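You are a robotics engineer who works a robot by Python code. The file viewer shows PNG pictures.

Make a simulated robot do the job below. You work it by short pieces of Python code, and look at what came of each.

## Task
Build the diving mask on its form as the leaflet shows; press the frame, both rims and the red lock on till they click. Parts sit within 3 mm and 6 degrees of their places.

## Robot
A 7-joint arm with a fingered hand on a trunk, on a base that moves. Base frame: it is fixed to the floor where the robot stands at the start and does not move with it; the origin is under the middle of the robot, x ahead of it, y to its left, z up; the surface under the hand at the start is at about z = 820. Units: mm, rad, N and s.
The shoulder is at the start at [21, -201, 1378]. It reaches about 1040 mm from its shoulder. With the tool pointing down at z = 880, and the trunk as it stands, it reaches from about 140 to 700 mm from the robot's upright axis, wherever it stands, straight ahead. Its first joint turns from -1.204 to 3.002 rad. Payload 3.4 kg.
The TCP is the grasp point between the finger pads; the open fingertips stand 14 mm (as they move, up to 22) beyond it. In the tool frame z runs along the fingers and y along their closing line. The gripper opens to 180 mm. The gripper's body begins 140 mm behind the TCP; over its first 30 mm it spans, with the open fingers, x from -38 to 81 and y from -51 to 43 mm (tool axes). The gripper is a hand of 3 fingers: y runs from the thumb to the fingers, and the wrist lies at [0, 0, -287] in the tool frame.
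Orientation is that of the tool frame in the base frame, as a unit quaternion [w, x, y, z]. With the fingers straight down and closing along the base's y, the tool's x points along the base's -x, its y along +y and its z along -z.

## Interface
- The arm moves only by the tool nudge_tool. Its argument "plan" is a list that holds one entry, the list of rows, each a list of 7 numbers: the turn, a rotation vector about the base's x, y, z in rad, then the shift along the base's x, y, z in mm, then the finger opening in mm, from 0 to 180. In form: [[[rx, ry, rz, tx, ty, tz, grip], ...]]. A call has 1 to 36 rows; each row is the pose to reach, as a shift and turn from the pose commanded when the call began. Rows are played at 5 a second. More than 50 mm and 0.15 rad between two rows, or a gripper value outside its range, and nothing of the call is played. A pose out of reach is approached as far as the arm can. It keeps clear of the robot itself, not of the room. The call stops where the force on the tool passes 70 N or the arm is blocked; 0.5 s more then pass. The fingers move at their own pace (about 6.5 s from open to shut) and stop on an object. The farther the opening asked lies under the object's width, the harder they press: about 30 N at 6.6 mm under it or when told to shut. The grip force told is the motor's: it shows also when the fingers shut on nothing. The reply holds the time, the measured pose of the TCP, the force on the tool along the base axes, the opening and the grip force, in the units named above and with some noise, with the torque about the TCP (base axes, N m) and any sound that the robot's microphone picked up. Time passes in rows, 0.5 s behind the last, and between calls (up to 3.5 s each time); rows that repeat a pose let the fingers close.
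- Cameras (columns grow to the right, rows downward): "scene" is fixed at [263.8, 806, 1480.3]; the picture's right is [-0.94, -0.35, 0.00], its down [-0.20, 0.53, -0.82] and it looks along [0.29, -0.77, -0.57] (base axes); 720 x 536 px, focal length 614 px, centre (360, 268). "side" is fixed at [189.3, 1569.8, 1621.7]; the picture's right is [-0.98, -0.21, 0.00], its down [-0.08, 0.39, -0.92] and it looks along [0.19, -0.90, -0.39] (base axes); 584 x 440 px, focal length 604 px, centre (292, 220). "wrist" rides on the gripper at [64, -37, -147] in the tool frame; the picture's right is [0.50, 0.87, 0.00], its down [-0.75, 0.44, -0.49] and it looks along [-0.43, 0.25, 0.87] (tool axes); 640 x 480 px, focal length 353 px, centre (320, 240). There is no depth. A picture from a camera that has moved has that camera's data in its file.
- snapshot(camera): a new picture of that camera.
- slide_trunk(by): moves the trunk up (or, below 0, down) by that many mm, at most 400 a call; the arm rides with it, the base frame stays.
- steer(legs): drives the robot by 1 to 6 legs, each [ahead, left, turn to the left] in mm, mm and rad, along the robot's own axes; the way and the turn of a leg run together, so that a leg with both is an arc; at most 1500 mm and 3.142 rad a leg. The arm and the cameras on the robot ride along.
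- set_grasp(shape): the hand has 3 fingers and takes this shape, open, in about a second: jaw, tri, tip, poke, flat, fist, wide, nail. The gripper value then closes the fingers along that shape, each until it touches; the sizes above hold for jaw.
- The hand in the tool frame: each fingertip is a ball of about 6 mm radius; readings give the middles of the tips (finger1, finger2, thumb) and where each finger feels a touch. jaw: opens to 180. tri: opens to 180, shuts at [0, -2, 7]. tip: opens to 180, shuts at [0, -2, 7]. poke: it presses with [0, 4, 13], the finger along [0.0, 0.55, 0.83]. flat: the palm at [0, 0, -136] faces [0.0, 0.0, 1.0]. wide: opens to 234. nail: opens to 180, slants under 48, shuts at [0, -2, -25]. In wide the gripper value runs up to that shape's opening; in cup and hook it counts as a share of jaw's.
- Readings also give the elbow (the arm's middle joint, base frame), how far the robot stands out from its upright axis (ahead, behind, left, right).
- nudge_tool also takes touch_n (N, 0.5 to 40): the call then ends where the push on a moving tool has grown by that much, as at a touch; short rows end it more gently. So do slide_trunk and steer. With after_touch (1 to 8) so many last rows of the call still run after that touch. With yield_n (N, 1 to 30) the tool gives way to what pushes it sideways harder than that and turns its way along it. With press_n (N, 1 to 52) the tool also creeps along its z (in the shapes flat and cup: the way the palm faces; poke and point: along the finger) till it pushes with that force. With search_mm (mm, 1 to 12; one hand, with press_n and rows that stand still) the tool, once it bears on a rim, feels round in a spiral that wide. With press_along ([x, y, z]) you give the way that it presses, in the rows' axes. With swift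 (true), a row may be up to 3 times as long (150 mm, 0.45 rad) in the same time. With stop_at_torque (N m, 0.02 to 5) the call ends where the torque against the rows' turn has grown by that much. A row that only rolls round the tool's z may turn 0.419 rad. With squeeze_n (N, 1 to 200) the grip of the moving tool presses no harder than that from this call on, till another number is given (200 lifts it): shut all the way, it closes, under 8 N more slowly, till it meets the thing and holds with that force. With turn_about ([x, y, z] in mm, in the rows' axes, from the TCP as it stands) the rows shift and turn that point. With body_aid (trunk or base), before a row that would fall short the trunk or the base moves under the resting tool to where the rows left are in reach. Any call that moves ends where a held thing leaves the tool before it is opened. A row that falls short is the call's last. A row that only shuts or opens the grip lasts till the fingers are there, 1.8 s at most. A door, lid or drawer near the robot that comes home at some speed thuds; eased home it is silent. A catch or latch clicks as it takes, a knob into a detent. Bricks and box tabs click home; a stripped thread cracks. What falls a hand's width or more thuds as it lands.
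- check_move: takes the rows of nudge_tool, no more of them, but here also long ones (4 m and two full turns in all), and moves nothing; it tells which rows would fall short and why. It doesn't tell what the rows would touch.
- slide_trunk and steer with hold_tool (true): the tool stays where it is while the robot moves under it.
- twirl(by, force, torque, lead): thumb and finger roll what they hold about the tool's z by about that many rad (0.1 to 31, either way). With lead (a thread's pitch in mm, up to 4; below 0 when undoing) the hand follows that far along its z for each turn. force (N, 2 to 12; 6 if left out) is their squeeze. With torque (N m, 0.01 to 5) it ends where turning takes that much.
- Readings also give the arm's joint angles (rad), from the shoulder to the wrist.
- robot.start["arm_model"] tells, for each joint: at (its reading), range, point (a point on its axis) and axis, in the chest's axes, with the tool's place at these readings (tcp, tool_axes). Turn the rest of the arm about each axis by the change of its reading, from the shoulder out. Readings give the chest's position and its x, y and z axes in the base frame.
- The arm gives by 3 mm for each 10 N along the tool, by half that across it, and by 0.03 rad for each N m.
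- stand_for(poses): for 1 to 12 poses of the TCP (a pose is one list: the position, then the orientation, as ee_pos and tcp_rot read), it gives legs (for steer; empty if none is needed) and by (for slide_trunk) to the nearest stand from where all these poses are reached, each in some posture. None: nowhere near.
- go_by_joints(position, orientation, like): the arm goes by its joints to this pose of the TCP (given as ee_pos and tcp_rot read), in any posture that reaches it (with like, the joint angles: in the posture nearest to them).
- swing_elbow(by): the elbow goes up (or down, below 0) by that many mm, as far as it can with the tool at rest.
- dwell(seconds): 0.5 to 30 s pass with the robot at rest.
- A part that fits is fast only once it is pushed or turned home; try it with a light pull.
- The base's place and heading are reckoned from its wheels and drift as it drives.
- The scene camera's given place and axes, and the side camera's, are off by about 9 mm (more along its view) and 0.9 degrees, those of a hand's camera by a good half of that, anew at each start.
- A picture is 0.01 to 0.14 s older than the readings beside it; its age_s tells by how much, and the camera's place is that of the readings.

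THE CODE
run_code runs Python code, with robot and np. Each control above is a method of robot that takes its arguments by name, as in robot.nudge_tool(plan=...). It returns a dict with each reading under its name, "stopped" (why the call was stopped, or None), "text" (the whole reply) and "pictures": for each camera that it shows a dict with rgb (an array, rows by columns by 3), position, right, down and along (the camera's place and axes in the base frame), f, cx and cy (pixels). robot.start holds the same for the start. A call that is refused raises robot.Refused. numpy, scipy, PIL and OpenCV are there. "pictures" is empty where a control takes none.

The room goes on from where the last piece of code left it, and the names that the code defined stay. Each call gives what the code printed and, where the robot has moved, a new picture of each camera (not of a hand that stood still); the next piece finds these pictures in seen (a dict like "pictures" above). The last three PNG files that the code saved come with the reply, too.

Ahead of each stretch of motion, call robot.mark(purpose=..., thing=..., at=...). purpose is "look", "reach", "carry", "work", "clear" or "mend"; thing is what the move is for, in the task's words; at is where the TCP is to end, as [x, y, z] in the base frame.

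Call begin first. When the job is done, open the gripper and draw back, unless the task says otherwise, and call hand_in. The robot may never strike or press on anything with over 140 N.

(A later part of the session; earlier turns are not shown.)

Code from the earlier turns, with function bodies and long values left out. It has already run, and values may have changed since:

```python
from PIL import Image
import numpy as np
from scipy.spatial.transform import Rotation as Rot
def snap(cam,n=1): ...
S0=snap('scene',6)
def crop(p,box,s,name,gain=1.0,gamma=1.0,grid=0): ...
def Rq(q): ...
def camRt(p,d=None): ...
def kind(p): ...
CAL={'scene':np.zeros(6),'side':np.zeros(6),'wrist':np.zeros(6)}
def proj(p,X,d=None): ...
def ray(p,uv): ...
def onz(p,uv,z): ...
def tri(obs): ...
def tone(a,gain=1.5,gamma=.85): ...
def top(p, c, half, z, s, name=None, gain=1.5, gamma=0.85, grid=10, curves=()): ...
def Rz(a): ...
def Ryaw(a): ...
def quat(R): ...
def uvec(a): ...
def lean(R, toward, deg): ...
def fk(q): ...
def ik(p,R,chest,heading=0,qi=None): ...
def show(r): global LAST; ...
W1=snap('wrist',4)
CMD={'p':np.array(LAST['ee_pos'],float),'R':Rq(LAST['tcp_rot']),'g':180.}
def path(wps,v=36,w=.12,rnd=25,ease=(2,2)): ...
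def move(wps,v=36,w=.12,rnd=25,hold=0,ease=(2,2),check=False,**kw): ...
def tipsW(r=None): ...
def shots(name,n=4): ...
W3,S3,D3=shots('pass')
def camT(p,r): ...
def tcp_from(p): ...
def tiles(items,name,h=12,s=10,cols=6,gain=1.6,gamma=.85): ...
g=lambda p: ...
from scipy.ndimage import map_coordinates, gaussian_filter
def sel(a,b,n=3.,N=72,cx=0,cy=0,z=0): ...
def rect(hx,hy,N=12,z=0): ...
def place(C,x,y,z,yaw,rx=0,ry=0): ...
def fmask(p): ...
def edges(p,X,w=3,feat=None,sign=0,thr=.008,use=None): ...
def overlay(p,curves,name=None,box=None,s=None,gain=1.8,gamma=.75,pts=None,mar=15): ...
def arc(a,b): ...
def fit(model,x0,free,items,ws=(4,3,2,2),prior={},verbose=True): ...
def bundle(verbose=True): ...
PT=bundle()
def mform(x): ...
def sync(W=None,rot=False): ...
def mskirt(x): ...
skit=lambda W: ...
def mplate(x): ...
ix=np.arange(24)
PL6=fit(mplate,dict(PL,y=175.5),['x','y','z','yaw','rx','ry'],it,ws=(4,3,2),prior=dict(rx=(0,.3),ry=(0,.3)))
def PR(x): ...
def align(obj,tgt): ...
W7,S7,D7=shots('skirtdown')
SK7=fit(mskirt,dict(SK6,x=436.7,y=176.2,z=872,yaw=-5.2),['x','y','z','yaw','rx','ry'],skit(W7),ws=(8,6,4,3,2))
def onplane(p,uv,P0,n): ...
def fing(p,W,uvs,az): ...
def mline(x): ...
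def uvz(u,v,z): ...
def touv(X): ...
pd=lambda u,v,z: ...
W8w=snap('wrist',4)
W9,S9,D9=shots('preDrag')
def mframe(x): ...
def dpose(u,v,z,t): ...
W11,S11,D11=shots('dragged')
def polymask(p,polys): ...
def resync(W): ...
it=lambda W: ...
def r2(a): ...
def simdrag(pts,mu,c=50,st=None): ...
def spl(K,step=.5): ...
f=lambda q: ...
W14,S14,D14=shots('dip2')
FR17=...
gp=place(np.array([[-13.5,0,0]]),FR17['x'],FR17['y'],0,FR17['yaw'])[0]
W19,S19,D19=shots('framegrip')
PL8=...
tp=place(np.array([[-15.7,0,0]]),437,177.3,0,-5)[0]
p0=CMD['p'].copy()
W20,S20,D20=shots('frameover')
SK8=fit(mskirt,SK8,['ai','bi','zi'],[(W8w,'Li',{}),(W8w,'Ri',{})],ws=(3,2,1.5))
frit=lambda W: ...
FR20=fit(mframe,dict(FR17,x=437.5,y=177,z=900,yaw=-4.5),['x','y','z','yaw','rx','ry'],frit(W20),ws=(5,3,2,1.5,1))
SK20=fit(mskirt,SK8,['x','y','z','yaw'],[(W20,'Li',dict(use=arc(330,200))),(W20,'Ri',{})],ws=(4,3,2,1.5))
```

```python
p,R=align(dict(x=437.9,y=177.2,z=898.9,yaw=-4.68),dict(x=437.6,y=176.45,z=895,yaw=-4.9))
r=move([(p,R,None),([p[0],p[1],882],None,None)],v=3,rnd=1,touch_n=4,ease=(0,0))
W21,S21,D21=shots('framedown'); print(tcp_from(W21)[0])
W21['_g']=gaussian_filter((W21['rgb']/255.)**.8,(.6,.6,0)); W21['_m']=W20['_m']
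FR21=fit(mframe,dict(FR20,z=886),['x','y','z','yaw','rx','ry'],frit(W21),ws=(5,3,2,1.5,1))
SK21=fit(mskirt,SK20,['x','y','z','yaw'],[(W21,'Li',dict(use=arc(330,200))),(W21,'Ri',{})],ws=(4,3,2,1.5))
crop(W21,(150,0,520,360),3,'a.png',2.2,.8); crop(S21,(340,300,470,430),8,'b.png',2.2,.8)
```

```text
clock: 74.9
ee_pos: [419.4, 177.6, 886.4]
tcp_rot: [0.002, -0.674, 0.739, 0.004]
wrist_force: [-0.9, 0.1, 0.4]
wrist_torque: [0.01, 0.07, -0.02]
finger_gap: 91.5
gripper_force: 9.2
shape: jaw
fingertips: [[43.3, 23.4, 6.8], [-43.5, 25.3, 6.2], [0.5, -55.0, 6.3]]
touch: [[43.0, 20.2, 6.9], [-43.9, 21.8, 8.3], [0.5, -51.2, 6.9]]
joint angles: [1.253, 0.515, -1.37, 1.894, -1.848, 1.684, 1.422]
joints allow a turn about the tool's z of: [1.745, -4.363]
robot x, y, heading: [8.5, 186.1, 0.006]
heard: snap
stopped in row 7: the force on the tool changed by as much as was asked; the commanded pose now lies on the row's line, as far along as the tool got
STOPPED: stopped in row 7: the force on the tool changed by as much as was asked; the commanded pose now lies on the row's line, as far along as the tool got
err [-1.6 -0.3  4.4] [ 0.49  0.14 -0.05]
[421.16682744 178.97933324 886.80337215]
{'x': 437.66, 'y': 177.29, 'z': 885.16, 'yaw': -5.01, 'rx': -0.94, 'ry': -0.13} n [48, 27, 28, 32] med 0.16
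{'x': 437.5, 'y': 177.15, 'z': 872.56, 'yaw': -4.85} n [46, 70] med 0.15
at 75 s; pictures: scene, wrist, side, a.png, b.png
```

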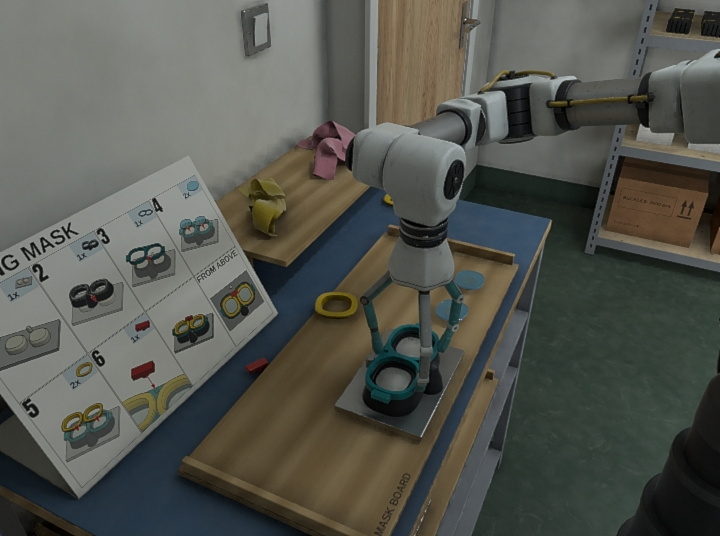

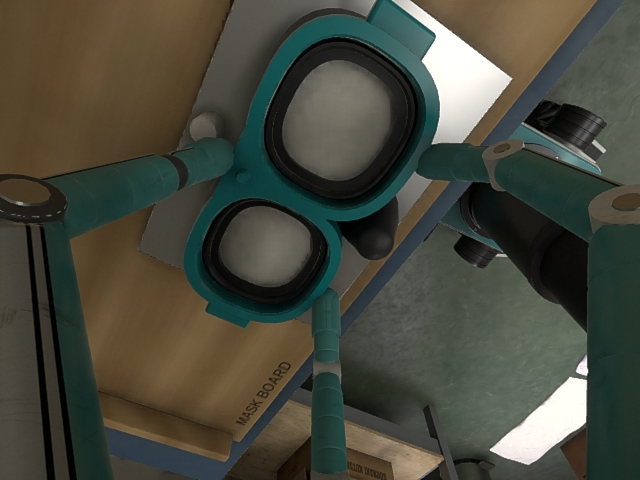

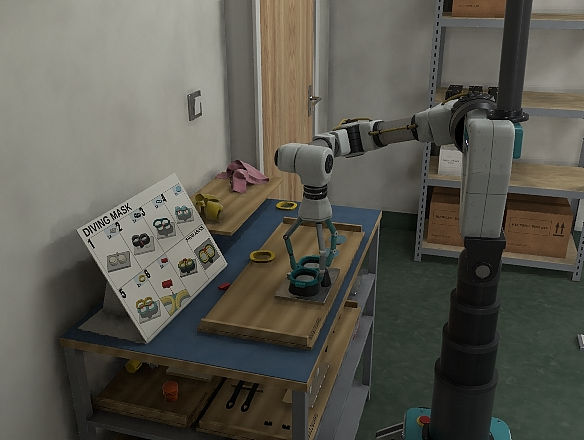

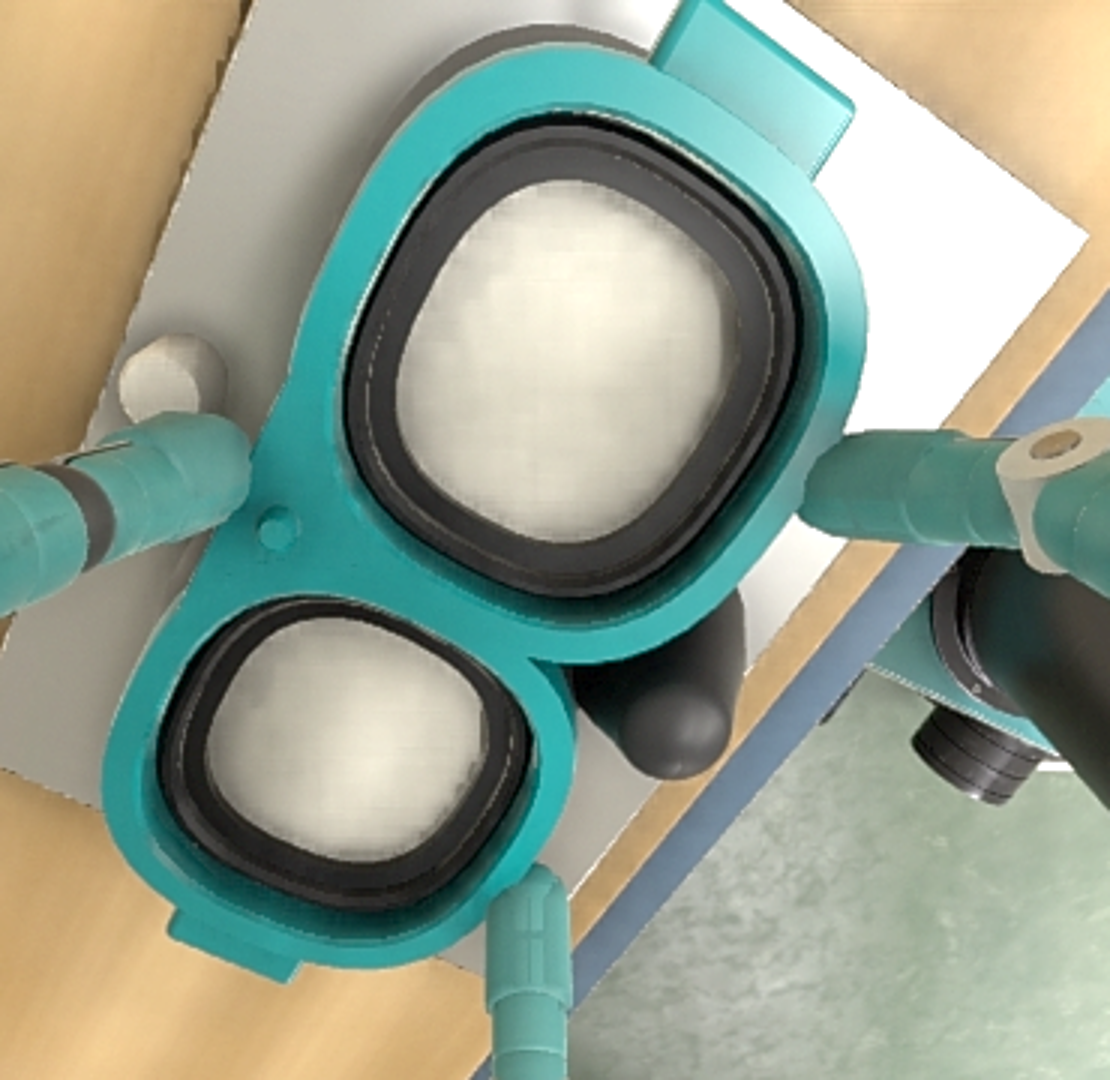

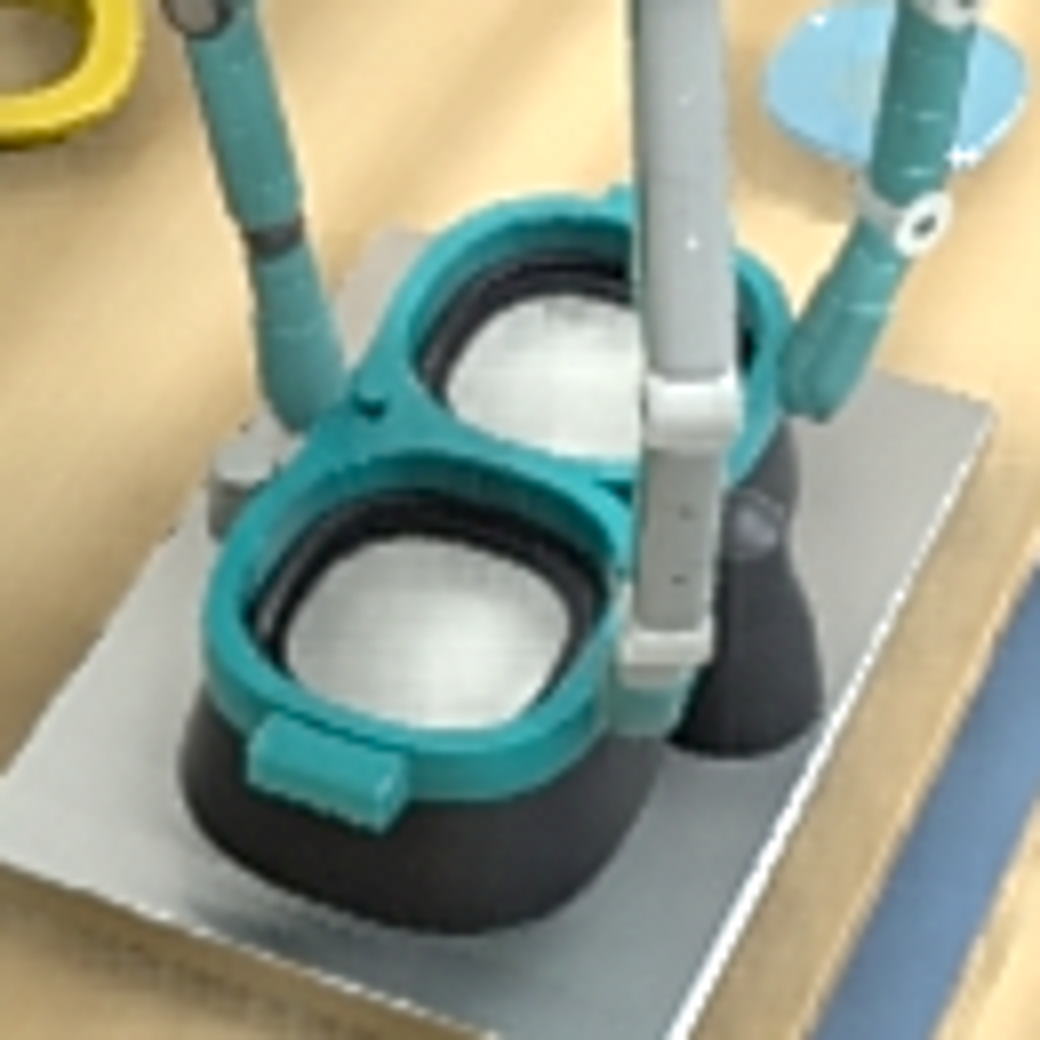

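```python
CMD['p']=np.array([p[0],p[1],886.6]); CMD['R']=R
robot.mark(purpose='work',thing='teal frame: light pull, then press home',at=CMD['p'].tolist())
r=move([(CMD['p']+[0,0,3.2],None,None)],v=2,touch_n=3,ease=(0,0))
W22,S22,D22=shots('framepull'); print(tcp_from(W22)[0])
def samemask(W,V): W['_g']=gaussian_filter((W['rgb']/255.)**.8,(.6,.6,0)); W['_m']=V['_m']
samemask(W22,W20)
FR22=fit(mframe,dict(FR21,z=888),['x','y','z','yaw','rx','ry'],frit(W22),ws=(5,3,2,1.5,1))
SK22=fit(mskirt,SK21,['x','y','z','yaw'],[(W22,'Li',dict(use=arc(330,200))),(W22,'Ri',{})],ws=(4,3,2,1.5))
a=crop(S21,(350,310,460,430),5,'a.png',2.2,.8); b=crop(S22,(350,310,460,430),5,'a.png',2.2,.8); Image.fromarray(np.hstack([a,b])).save('a.png')
```

```text
clock: 75.7
ee_pos: [421.7, 178.7, 890.4]
tcp_rot: [0.002, -0.674, 0.739, 0.004]
wrist_force: [-0.5, 0.5, -0.8]
wrist_torque: [0.01, 0.0, 0.0]
finger_gap: 91.6
gripper_force: 8.4
shape: jaw
fingertips: [[44.2, 23.6, 7.3], [-43.5, 25.3, 6.2], [0.5, -55.0, 6.3]]
touch: [[42.9, 20.1, 8.3], [-44.0, 21.4, 7.5], [-0.4, -50.8, 6.7]]
joint angles: [1.257, 0.515, -1.367, 1.897, -1.843, 1.688, 1.426]
joints allow a turn about the tool's z of: [1.745, -4.363]
robot x, y, heading: [8.5, 186.1, 0.006]
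err [0.7 0.8 0.6] [ 0.49  0.14 -0.05]
[419.97722001 179.34927155 889.21205315]
{'x': 436.62, 'y': 177.56, 'z': 887.55, 'yaw': -4.87, 'rx': -0.71, 'ry': -0.09} n [49, 27, 28, 32] med 0.16
{'x': 436.36, 'y': 177.51, 'z': 874.11, 'yaw': -4.75} n [23, 64] med 0.21
at 76 s; pictures: scene, wrist, side, a.png
```

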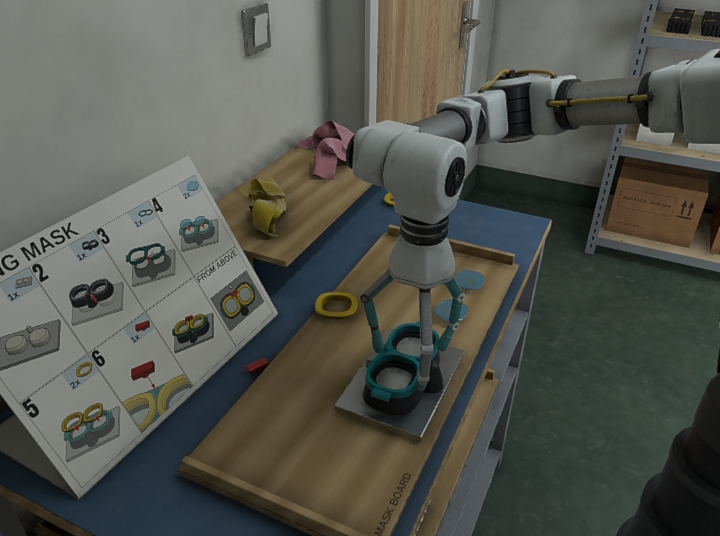

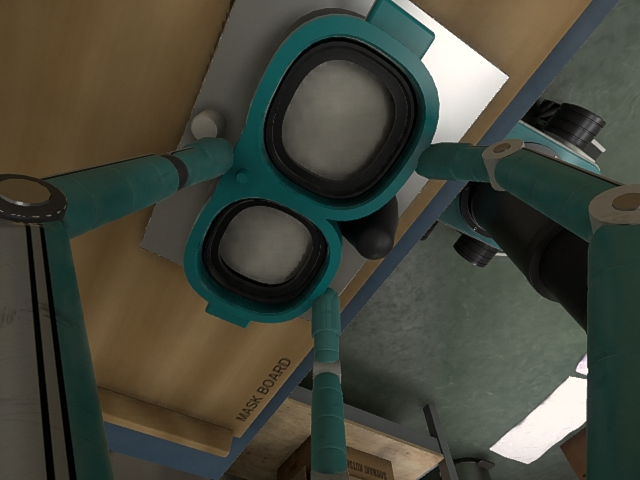

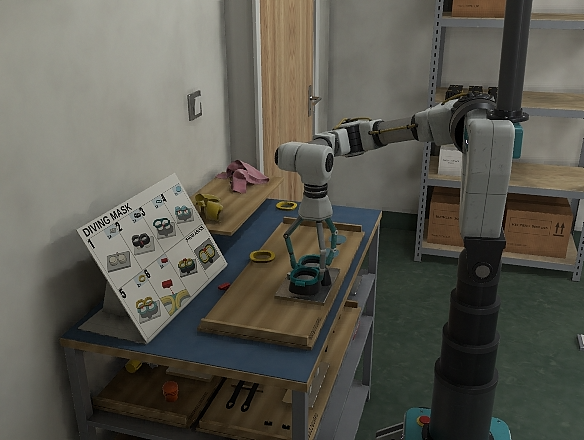

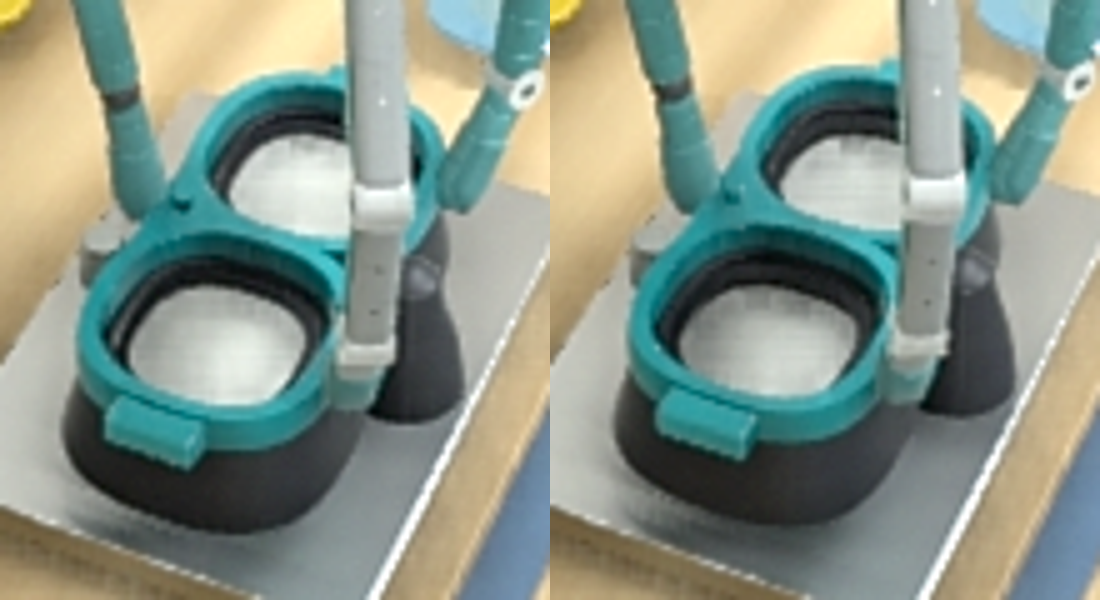

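```python
pp=CMD['p'].copy()
r=move([([pp[0]-.3,pp[1]-.2,882.5],None,None)],v=2.5,touch_n=5,ease=(0,0))
W23,S23,D23=shots('framehome'); print(tcp_from(W23)[0]); CMD['R']=R; CMD['p']=np.array([pp[0]-.3,pp[1]-.2,(tcp_from(W23)[0][2]+r['ee_pos'][2])/2])
def mlens(x):
    f=lambda C:place(C,x['x'],x['y'],x['z'],x['yaw'],x.get('rx',0),x.get('ry',0))
    return dict(t=f(sel(x['a'],x['b'],x.get('n',2.6))),b=f(sel(x['a'],x['b'],x.get('n',2.6),z=-x['t'])))
L2=fit(mlens,dict(x=404,y=-1,z=846,yaw=0,a=28,b=26,t=3,n=2.6),['x','y','z','yaw','a','b','n'],[(p,'t',{}) for p in(W3,W9,S0)],ws=(5,4,3,2))
L1=fit(mlens,dict(x=395,y=-99,z=846,yaw=0,a=28,b=26,t=3,n=2.6),['x','y','z','yaw','a','b','n'],[(p,'t',{}) for p in(W1,W9,W11,S0)],ws=(5,4,3,2))
ims=[top(W3,(404,-1),40,846,7),top(W9,(404,-1),40,846,7),top(W1,(395,-99),40,846,7),top(W11,(395,-99),40,846,7)]
Image.fromarray(np.vstack([np.hstack(ims[:2]),np.hstack(ims[2:])])).save('a.png')
crop(W14,(105,265,215,350),10,'b.png',2,.8)
top(W7,(434,140.5),42,871.7,13,'c.png',3.5,.7,grid=5)
```

```text
clock: 77.1
ee_pos: [420.2, 179.0, 886.7]
tcp_rot: [0.001, -0.675, 0.738, 0.005]
wrist_force: [-0.8, 0.2, 1.7]
wrist_torque: [-0.05, -0.02, 0.0]
finger_gap: 91.6
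gripper_force: 9.6
shape: jaw
fingertips: [[44.2, 23.6, 7.3], [-43.5, 25.3, 6.2], [0.5, -55.0, 6.3]]
touch: [[42.5, 20.4, 7.8], [-44.4, 21.5, 7.8], [-0.4, -50.7, 6.9]]
joint angles: [1.251, 0.515, -1.37, 1.894, -1.85, 1.682, 1.422]
joints allow a turn about the tool's z of: [1.745, -4.363]
robot x, y, heading: [8.5, 186.1, 0.006]
stopped in row 3: the force on the tool changed by as much as was asked; the commanded pose now lies on the row's line, as far along as the tool got
STOPPED: stopped in row 3: the force on the tool changed by as much as was asked; the commanded pose now lies on the row's line, as far along as the tool got
err [-0.5  1.3  4.2] [0.5  0.3  0.11]
[419.1538834  179.30998974 886.688574  ]
{'x': 404.55, 'y': -0.43, 'z': 844.31, 'yaw': -10.45, 'a': 28.2, 'b': 26.3, 'n': 2.58} n [57, 30, 72] med 0.34
{'x': 395.48, 'y': -97.82, 'z': 843.9, 'yaw': 3.67, 'a': 28.32, 'b': 26.1, 'n': 2.48} n [57, 69, 56, 72] med 0.47
at 77 s; pictures: scene, wrist, side, a.png, b.png, c.png
```

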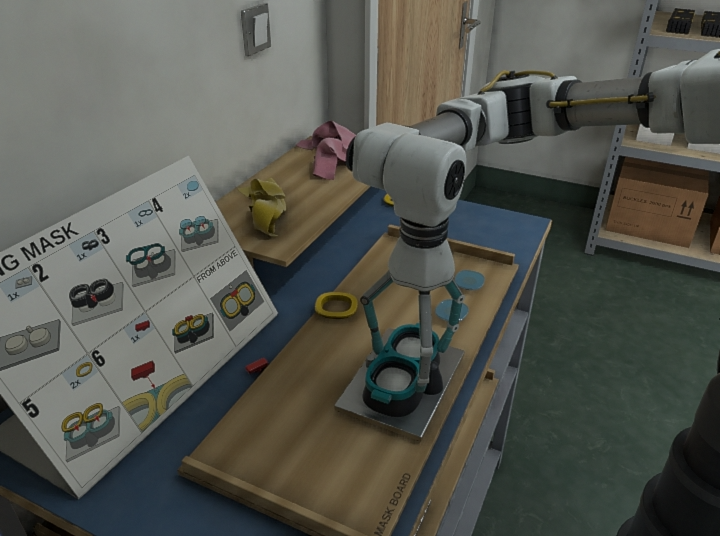

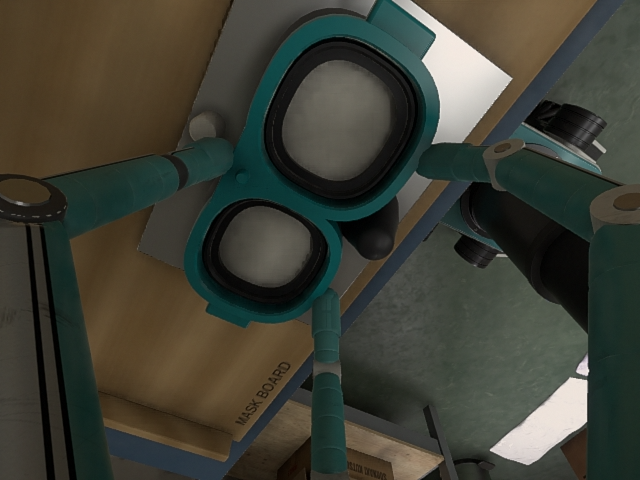

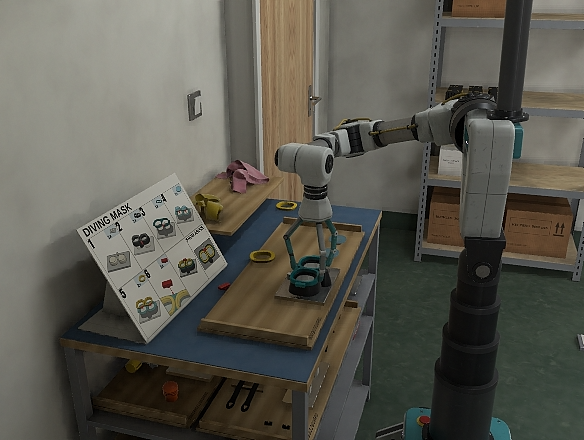

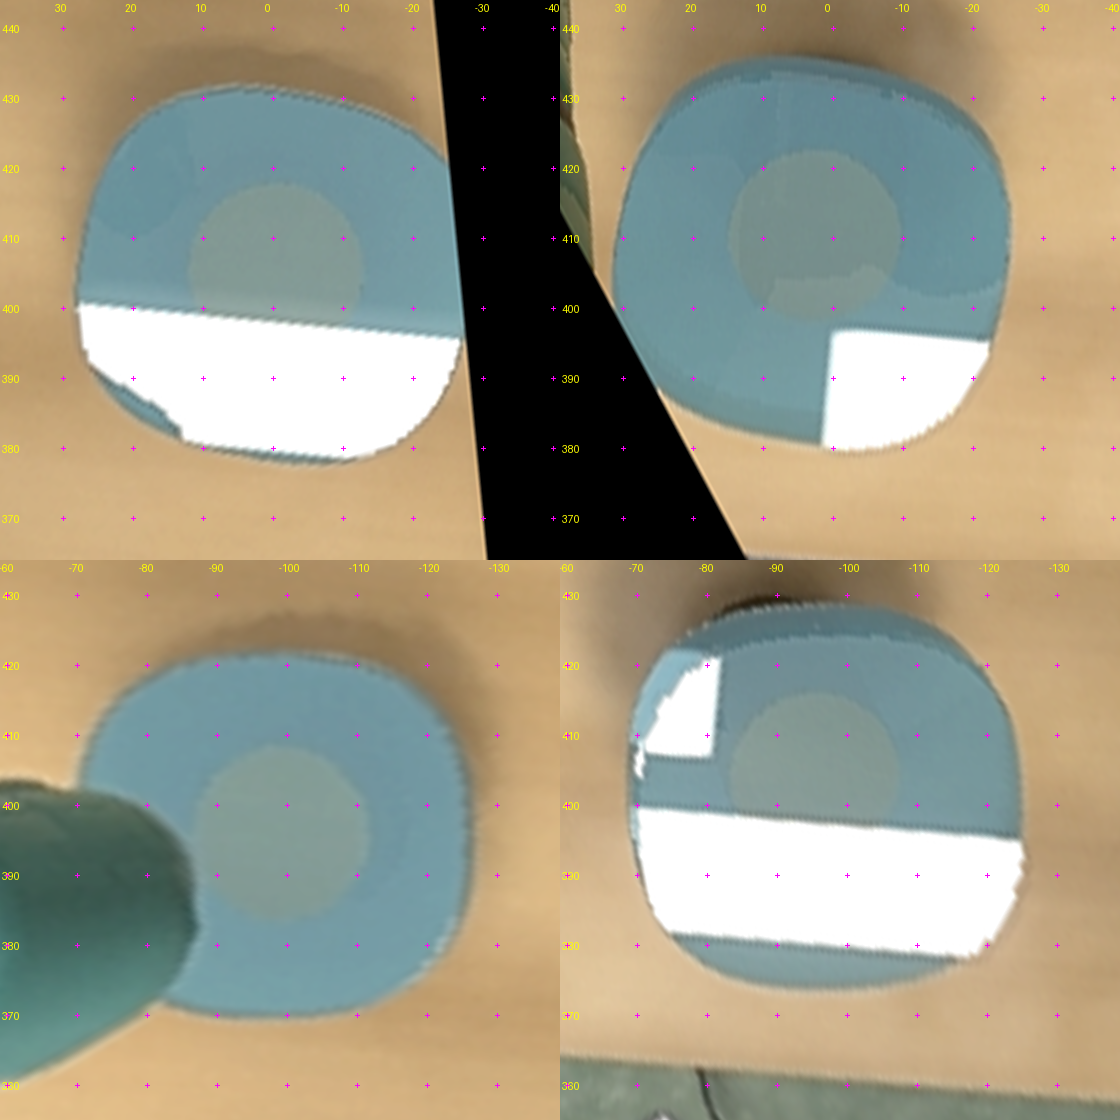

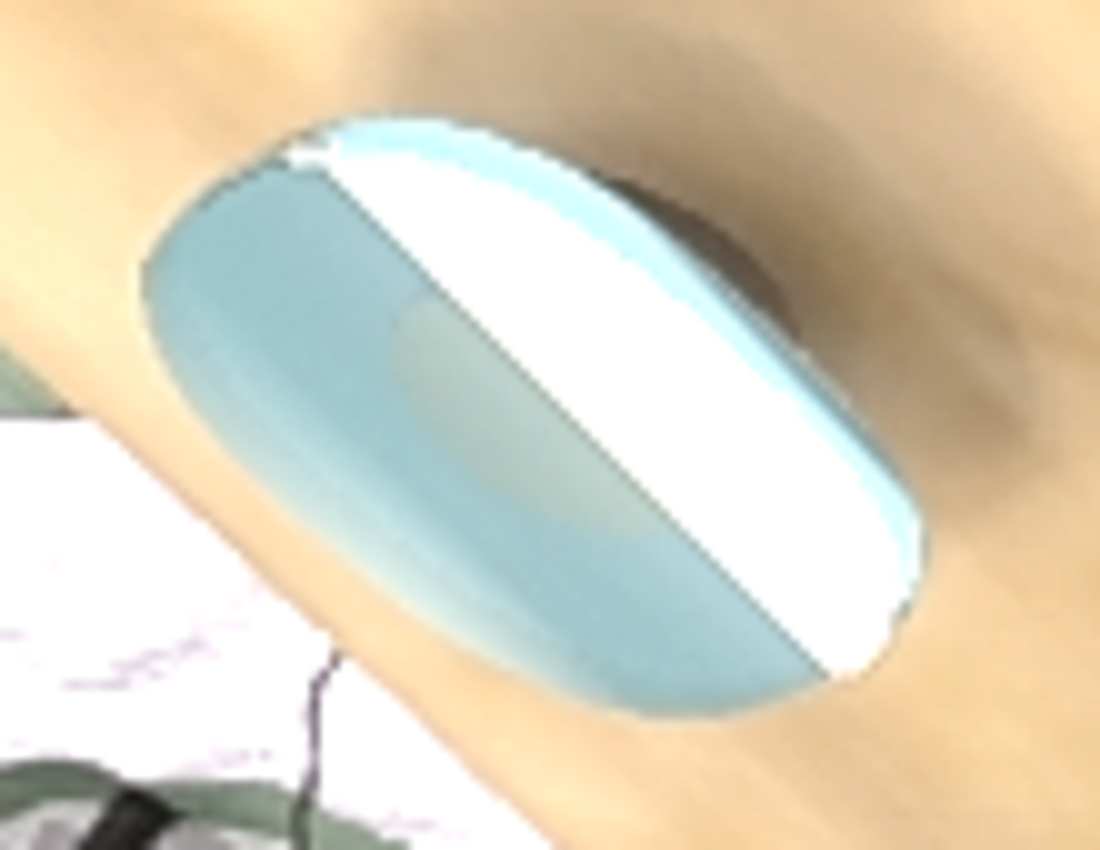

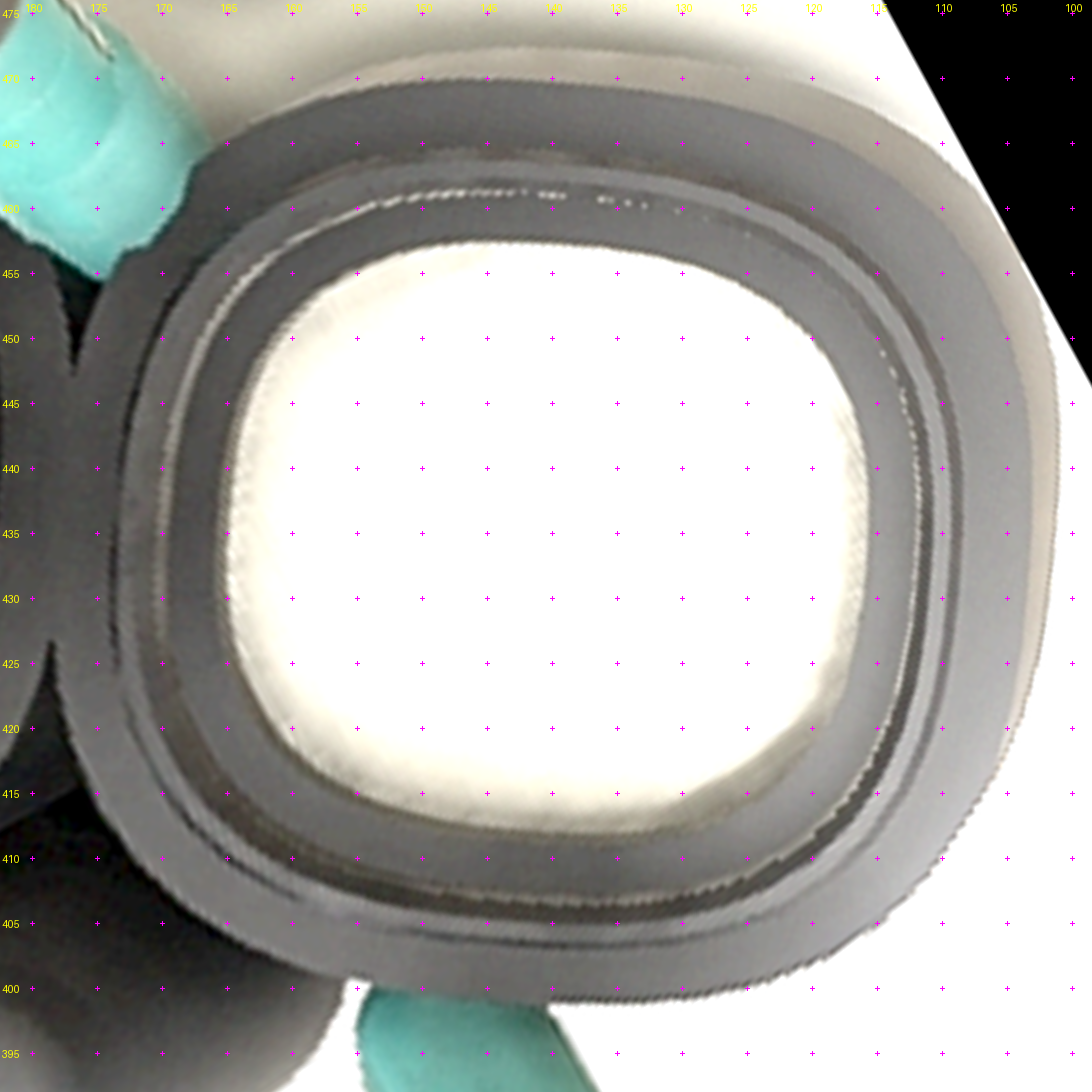

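```python
def release_then(g,wps,**kw):
    """first row opens in place, then the path, in one call"""
    CMD['g']=g; pk={k:kw.pop(k) for k in('v','w','rnd','ease') if k in kw}
    rows,end=path(wps,**pk); rows=np.r_[[[0,0,0,0,0,0,g]],rows]; assert len(rows)<=36,len(rows)
    r=robot.nudge_tool(plan=[rows.tolist()],**kw); show(r); CMD.update(p=np.array(end[0]),R=end[1],g=end[2])
    if r['stopped']: print('STOPPED'); CMD.update(p=np.array(r['ee_pos'],float),R=Rq(r['tcp_rot']))
    print('err',(np.array(r['ee_pos'])-end[0]).round(1),np.degrees(Rot.from_matrix(Rq(r['tcp_rot'])@end[1].T).as_rotvec()).round(2)); return r
CMD['R']=Rot.from_rotvec(np.radians([.45,.2,0])).as_matrix()@CMD['R']
robot.mark(purpose='reach',thing='first lens',at=[404.5,-.5,852.5])
p0=CMD['p'].copy()
r=release_then(103,[(p0+[0,0,34],None,103),([405,20,912],Ryaw(79.5),76),([404.5,-.5,872],None,74)],v=22,rnd=16,ease=(2,2),squeeze_n=5)
W24,S24,D24=shots('overlens2'); print(tcp_from(W24)[0]-CMD['p']); resync(W24)
L2b=fit(mlens,dict(L2,n=2.6,z=845),['x','y','yaw','a','b'],[(W24,'t',{})],ws=(5,3,2))
overlay(W24,[mlens(L2b)['t']],'a.png',mar=50)
```

```text
clock: 81.3
ee_pos: [404.2, 0.3, 870.2]
tcp_rot: [0.002, -0.641, 0.767, -0.001]
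wrist_force: [-0.1, -0.6, 0.0]
wrist_torque: [0.03, 0.05, 0.0]
finger_gap: 74.3
gripper_force: 0.1
shape: jaw
fingertips: [[37.1, 21.5, 6.6], [-38.0, 22.1, 6.3], [0.4, -44.3, 6.6]]
joint angles: [1.157, 1.007, -1.307, 2.082, -1.84, 1.585, 1.22]
joints allow a turn about the tool's z of: [1.745, -4.189]
robot x, y, heading: [8.5, 186.2, 0.006]
err [-0.3  0.8 -1.8] [ 0.06 -0.25  0.27]
[-0.48362633 -0.09639321  0.38991533]
{'x': 405.57, 'y': -0.46, 'yaw': -10.14, 'a': 28.63, 'b': 26.69} n [72] med 0.18
at 81 s; pictures: scene, wrist, side, a.png
```

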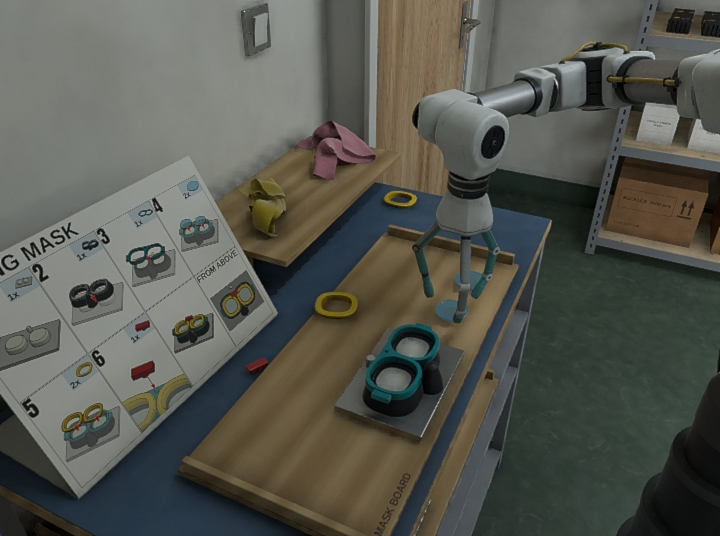

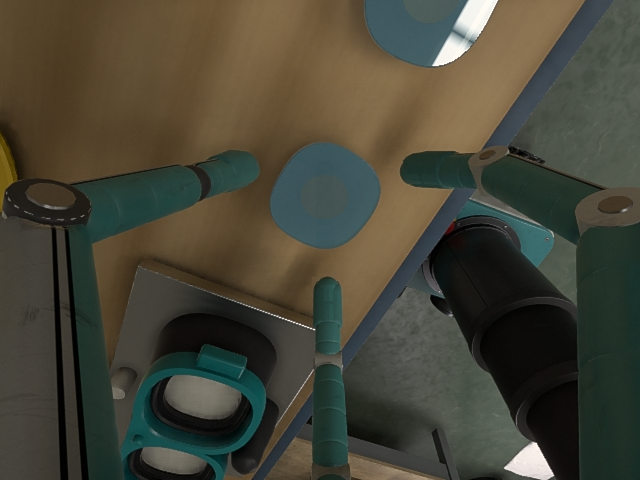

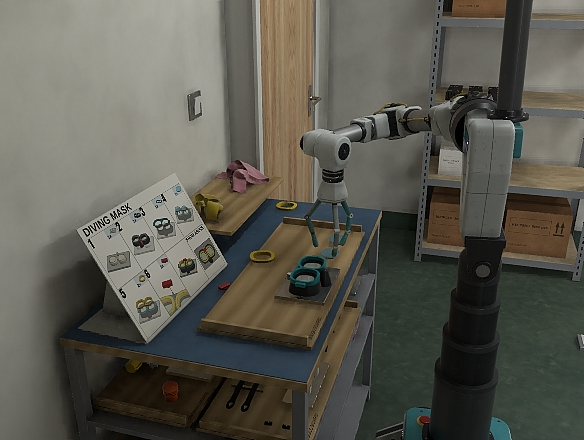

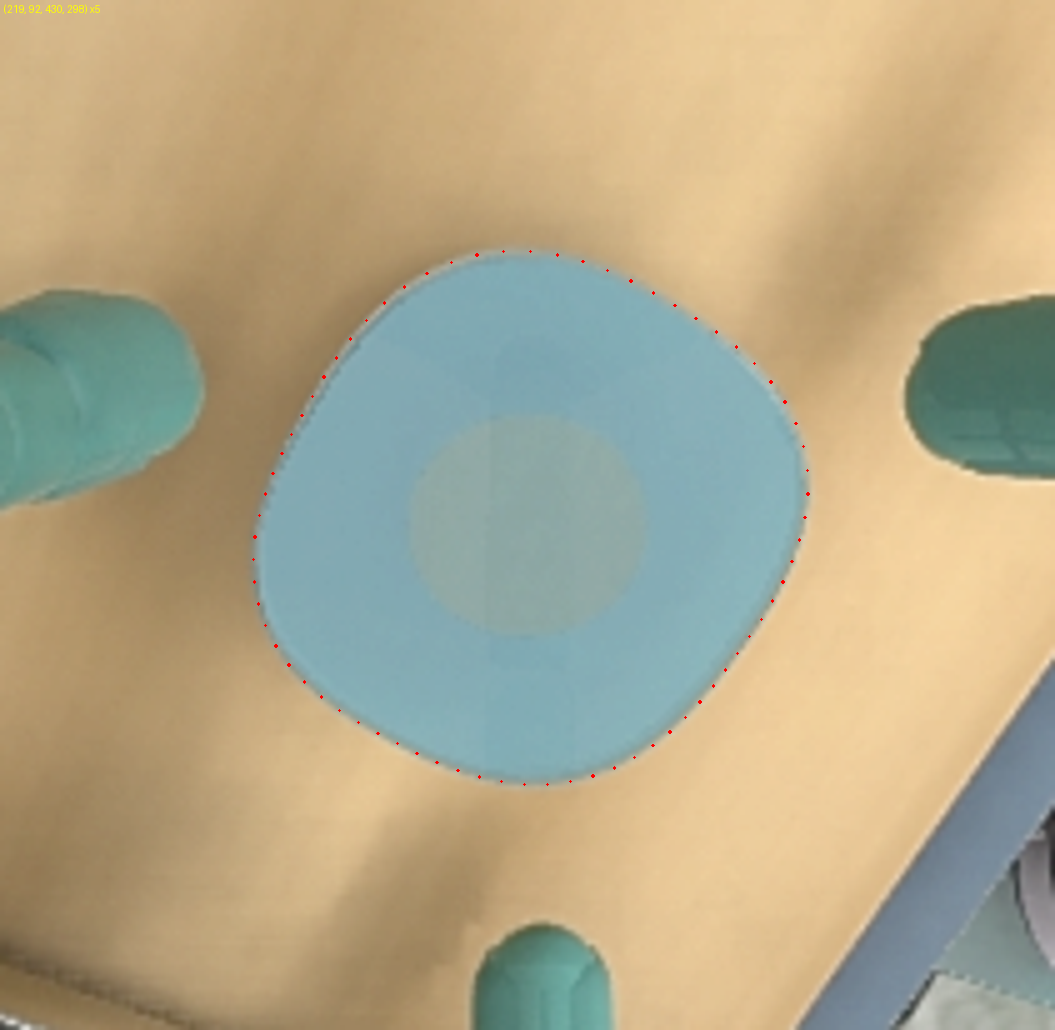

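```python
def near(p,x,margin=0):
    """mask of outline angles whose wall faces the camera"""
    C=mlens(x)['t']; T=np.roll(C,-1,0)-np.roll(C,1,0); N=np.c_[T[:,1],-T[:,0],0*T[:,0]]; N/=np.linalg.norm(N,axis=1,keepdims=True)
    return ((camRt(p,CAL[kind(p)])[1]-C)*N).sum(1)>margin
blue=lambda g:(g[...,2]-g[...,0])
def lit(ps,x,**kw): return [it for p in ps for it in((p,'t',dict(use=~near(p,x),**kw)),(p,'b',dict(use=near(p,x),**kw)))]
x0=dict(L2b,z=846.5,t=4)
L2c=fit(mlens,x0,['x','y','z','yaw','a','b','t'],lit((W3,W9,W24,S0),x0),ws=(4,3,2))
x1=dict(L2c,x=395.5,y=-98,yaw=3.7)
L1c=fit(mlens,x1,['x','y','z','yaw','a','b','t'],lit((W1,W9,W11,W14,W24,S0),x1),ws=(4,3,2))
for p in(W3,W9,W24): fit(mlens,dict(L2c,a=28,b=26,t=3.5),['x','y','z','yaw'],lit((p,),x0),ws=(4,3,2))
for p in(W9,W11,W14): fit(mlens,dict(L1c,a=28,b=26),['x','y','z','yaw','t'],lit((p,),x1),ws=(4,3,2))
def mstand(x): return {'s':sel(x['r'],x['r'],2,cx=x['x'],cy=x['y'],z=x['z'])}
fit(mstand,dict(x=405,y=-.5,z=842.5,r=12),['x','y','z','r'],[(p,'s',dict(feat=blue,thr=.003)) for p in(W3,W9,W24)],ws=(4,3,2))
print(onz(W24,(138.5,265),843),PT['pl4'])
```

```text
{'x': 405.45, 'y': -0.43, 'z': 845.04, 'yaw': -10.37, 'a': 28.32, 'b': 26.62, 't': 1.8} n [36, 15, 15, 17, 44, 28, 37, 35] med 0.31
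{'x': 395.47, 'y': -97.84, 'z': 844.48, 'yaw': 1.58, 'a': 28.12, 'b': 26.07, 't': -0.04} n [26, 32, 39, 32, 25, 27, 37, 34, 7, 7, 38, 34] med 0.59
{'x': 404.46, 'y': -0.41, 'z': 844.55, 'yaw': -11.07} n [35, 22] med 0.21
{'x': 404.79, 'y': 3.28, 'z': 844.45, 'yaw': -11.66} n [36, 29] med 0.18
{'x': 405.91, 'y': -1.28, 'z': 848.01, 'yaw': -11.38} n [44, 28] med 0.25
{'x': 397.24, 'y': -97.08, 'z': 845.09, 'yaw': 4.67, 't': -0.63} n [38, 31] med 0.23
{'x': 396.85, 'y': -98.77, 'z': 844.25, 'yaw': 1.25, 't': -0.63} n [37, 31] med 0.17
{'x': 396.32, 'y': -97.37, 'z': 845.29, 'yaw': 0.92, 't': -0.8} n [37, 34] med 0.15
{'x': 405.57, 'y': -0.77, 'z': 843.19, 'r': 12.63} n [60, 23, 72] med 0.31
[493.92556484  76.97637322 843.        ] [492.20508468  77.87065192 842.53751411]
at 81 s; pictures: none, as the robot has not moved
```

```python
wood=lambda g:np.clip((g[...,0]-g[...,2])/(g[...,0]+g[...,2]+.02),0,.2)
x1=dict(L2c,x=396,y=-98,yaw=2,z=846.5,t=3.5,a=28,b=26); ims=[]
for p in(W9,W11,W14):
    q=fit(mlens,x1,['x','y','z','yaw','t'],lit((p,),x1,feat=wood),ws=(6,4,3,2)); ims.append(overlay(p,list(mlens(q).values()),s=4,gain=1.3))
fit(mlens,x1,['x','y','z','yaw','a','b','t'],lit((W1,W9,W11,W14,W24,S0),x1,feat=wood),ws=(4,3,2))
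x0=dict(x0,a=28,b=26,t=3.5)
fit(mlens,x0,['x','y','z','yaw','a','b','t'],lit((W3,W9,W24,S0),x0,feat=wood),ws=(4,3,2))
for p in(W3,W9,W24): q=fit(mlens,x0,['x','y','z','yaw'],lit((p,),x0,feat=wood),ws=(4,3,2))
im=Image.new('RGB',(sum(i.width for i in ims),max(i.height for i in ims)));o=0
for i in ims: im.paste(i,(o,0));o+=i.width
im.save('a.png')
```

```text
{'x': 395.91, 'y': -97.5, 'z': 844.38, 'yaw': 1.2, 't': 3.76} n [39, 33] med 0.18
{'x': 396.94, 'y': -98.57, 'z': 844.45, 'yaw': 0.59, 't': 3.74} n [39, 33] med 0.14
{'x': 395.86, 'y': -97.82, 'z': 845.17, 'yaw': -2.28, 't': 4.09} n [39, 33] med 0.13
{'x': 395.87, 'y': -97.65, 'z': 845.0, 'yaw': -3.18, 'a': 27.9, 'b': 26.36, 't': 3.9} n [26, 32, 39, 33, 17, 25, 39, 33, 9, 0, 37, 35] med 0.48
{'x': 404.82, 'y': -0.39, 'z': 846.09, 'yaw': -11.3, 'a': 28.32, 'b': 25.83, 't': 4.89} n [37, 23, 13, 12, 38, 18, 37, 35] med 0.25
{'x': 405.12, 'y': -0.31, 'z': 848.15, 'yaw': -10.87} n [37, 23] med 0.07
{'x': 406.13, 'y': 3.15, 'z': 845.66, 'yaw': -12.12} n [35, 30] med 0.21
{'x': 406.1, 'y': -1.61, 'z': 848.95, 'yaw': -12.42} n [43, 29] med 0.17
at 81 s; pictures: a.png
```

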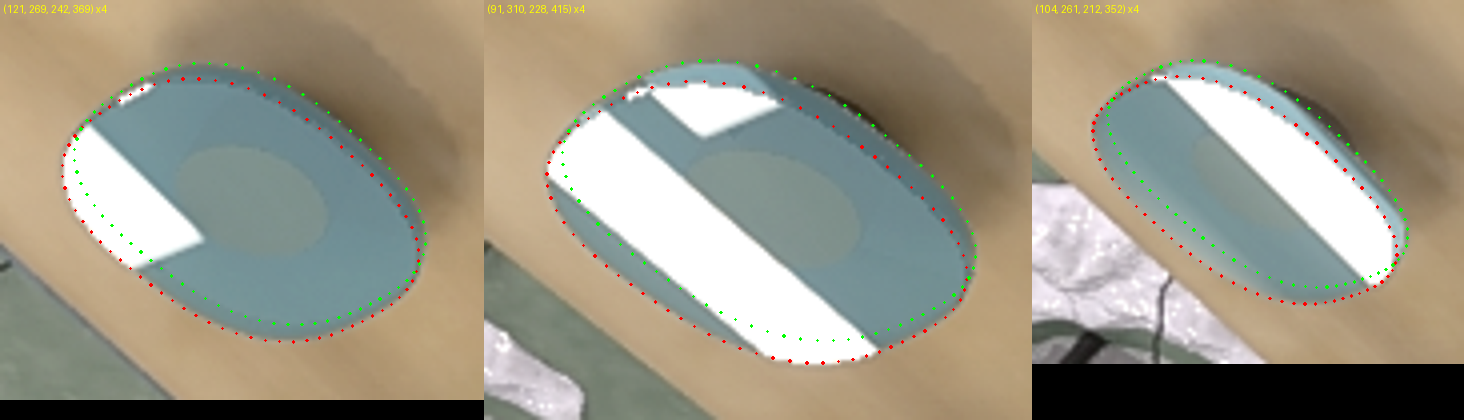

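```python
gp=np.array([405.3,-.5,851.5])-2*uvec(-11)
r=move([(gp,Ryaw(79),66)],v=7,ease=(1,1))
r=move([(None,None,35)],hold=3,squeeze_n=5)
W25,S25,D25=shots('lens2grip'); print(tcp_from(W25)[0]-CMD['p'])
crop(W25,(230,110,430,290),5,'a.png',1.8,.8); crop(S25,(415,265,500,335),12,'b.png',1.8,.8)
```

```text
clock: 82.5
ee_pos: [402.9, -0.6, 850.9]
tcp_rot: [0.001, -0.638, 0.77, -0.001]
wrist_force: [-0.7, 0.0, -0.3]
wrist_torque: [0.0, 0.02, 0.0]
finger_gap: 66.0
gripper_force: 0.0
shape: jaw
fingertips: [[33.2, 20.0, 7.6], [-33.9, 19.1, 7.0], [-0.1, -38.9, 7.4]]
joint angles: [1.126, 1.004, -1.321, 2.066, -1.873, 1.553, 1.223]
joints allow a turn about the tool's z of: [1.745, -4.189]
robot x, y, heading: [8.5, 186.1, 0.006]
err [-0.4 -0.5 -0.6] [-0.02 -0.16  0.29]
clock: 84.4
ee_pos: [404.3, 0.3, 852.4]
tcp_rot: [0.001, -0.638, 0.77, -0.002]
wrist_force: [0.6, 0.4, 1.3]
mean force: [0.05, -0.26, 0.39]
wrist_torque: [0.03, 0.0, 0.02]
finger_gap: 28.8
gripper_force: 1.5
shape: jaw
fingertips: [[15.0, 7.8, 5.8], [-14.9, 7.7, 5.8], [-0.1, -20.2, 6.6]]
touch: [-, [-11.9, 5.8, 7.2], [-0.3, -14.9, 9.0]]
joint angles: [1.127, 1.004, -1.321, 2.068, -1.873, 1.553, 1.223]
joints allow a turn about the tool's z of: [1.745, -4.189]
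robot x, y, heading: [8.6, 186.1, 0.006]
err [1.  0.4 0.9] [-0.1  -0.23  0.29]
[-0.461213    0.87459552  0.99248197]
at 84 s; pictures: scene, wrist, side, a.png, b.png
```

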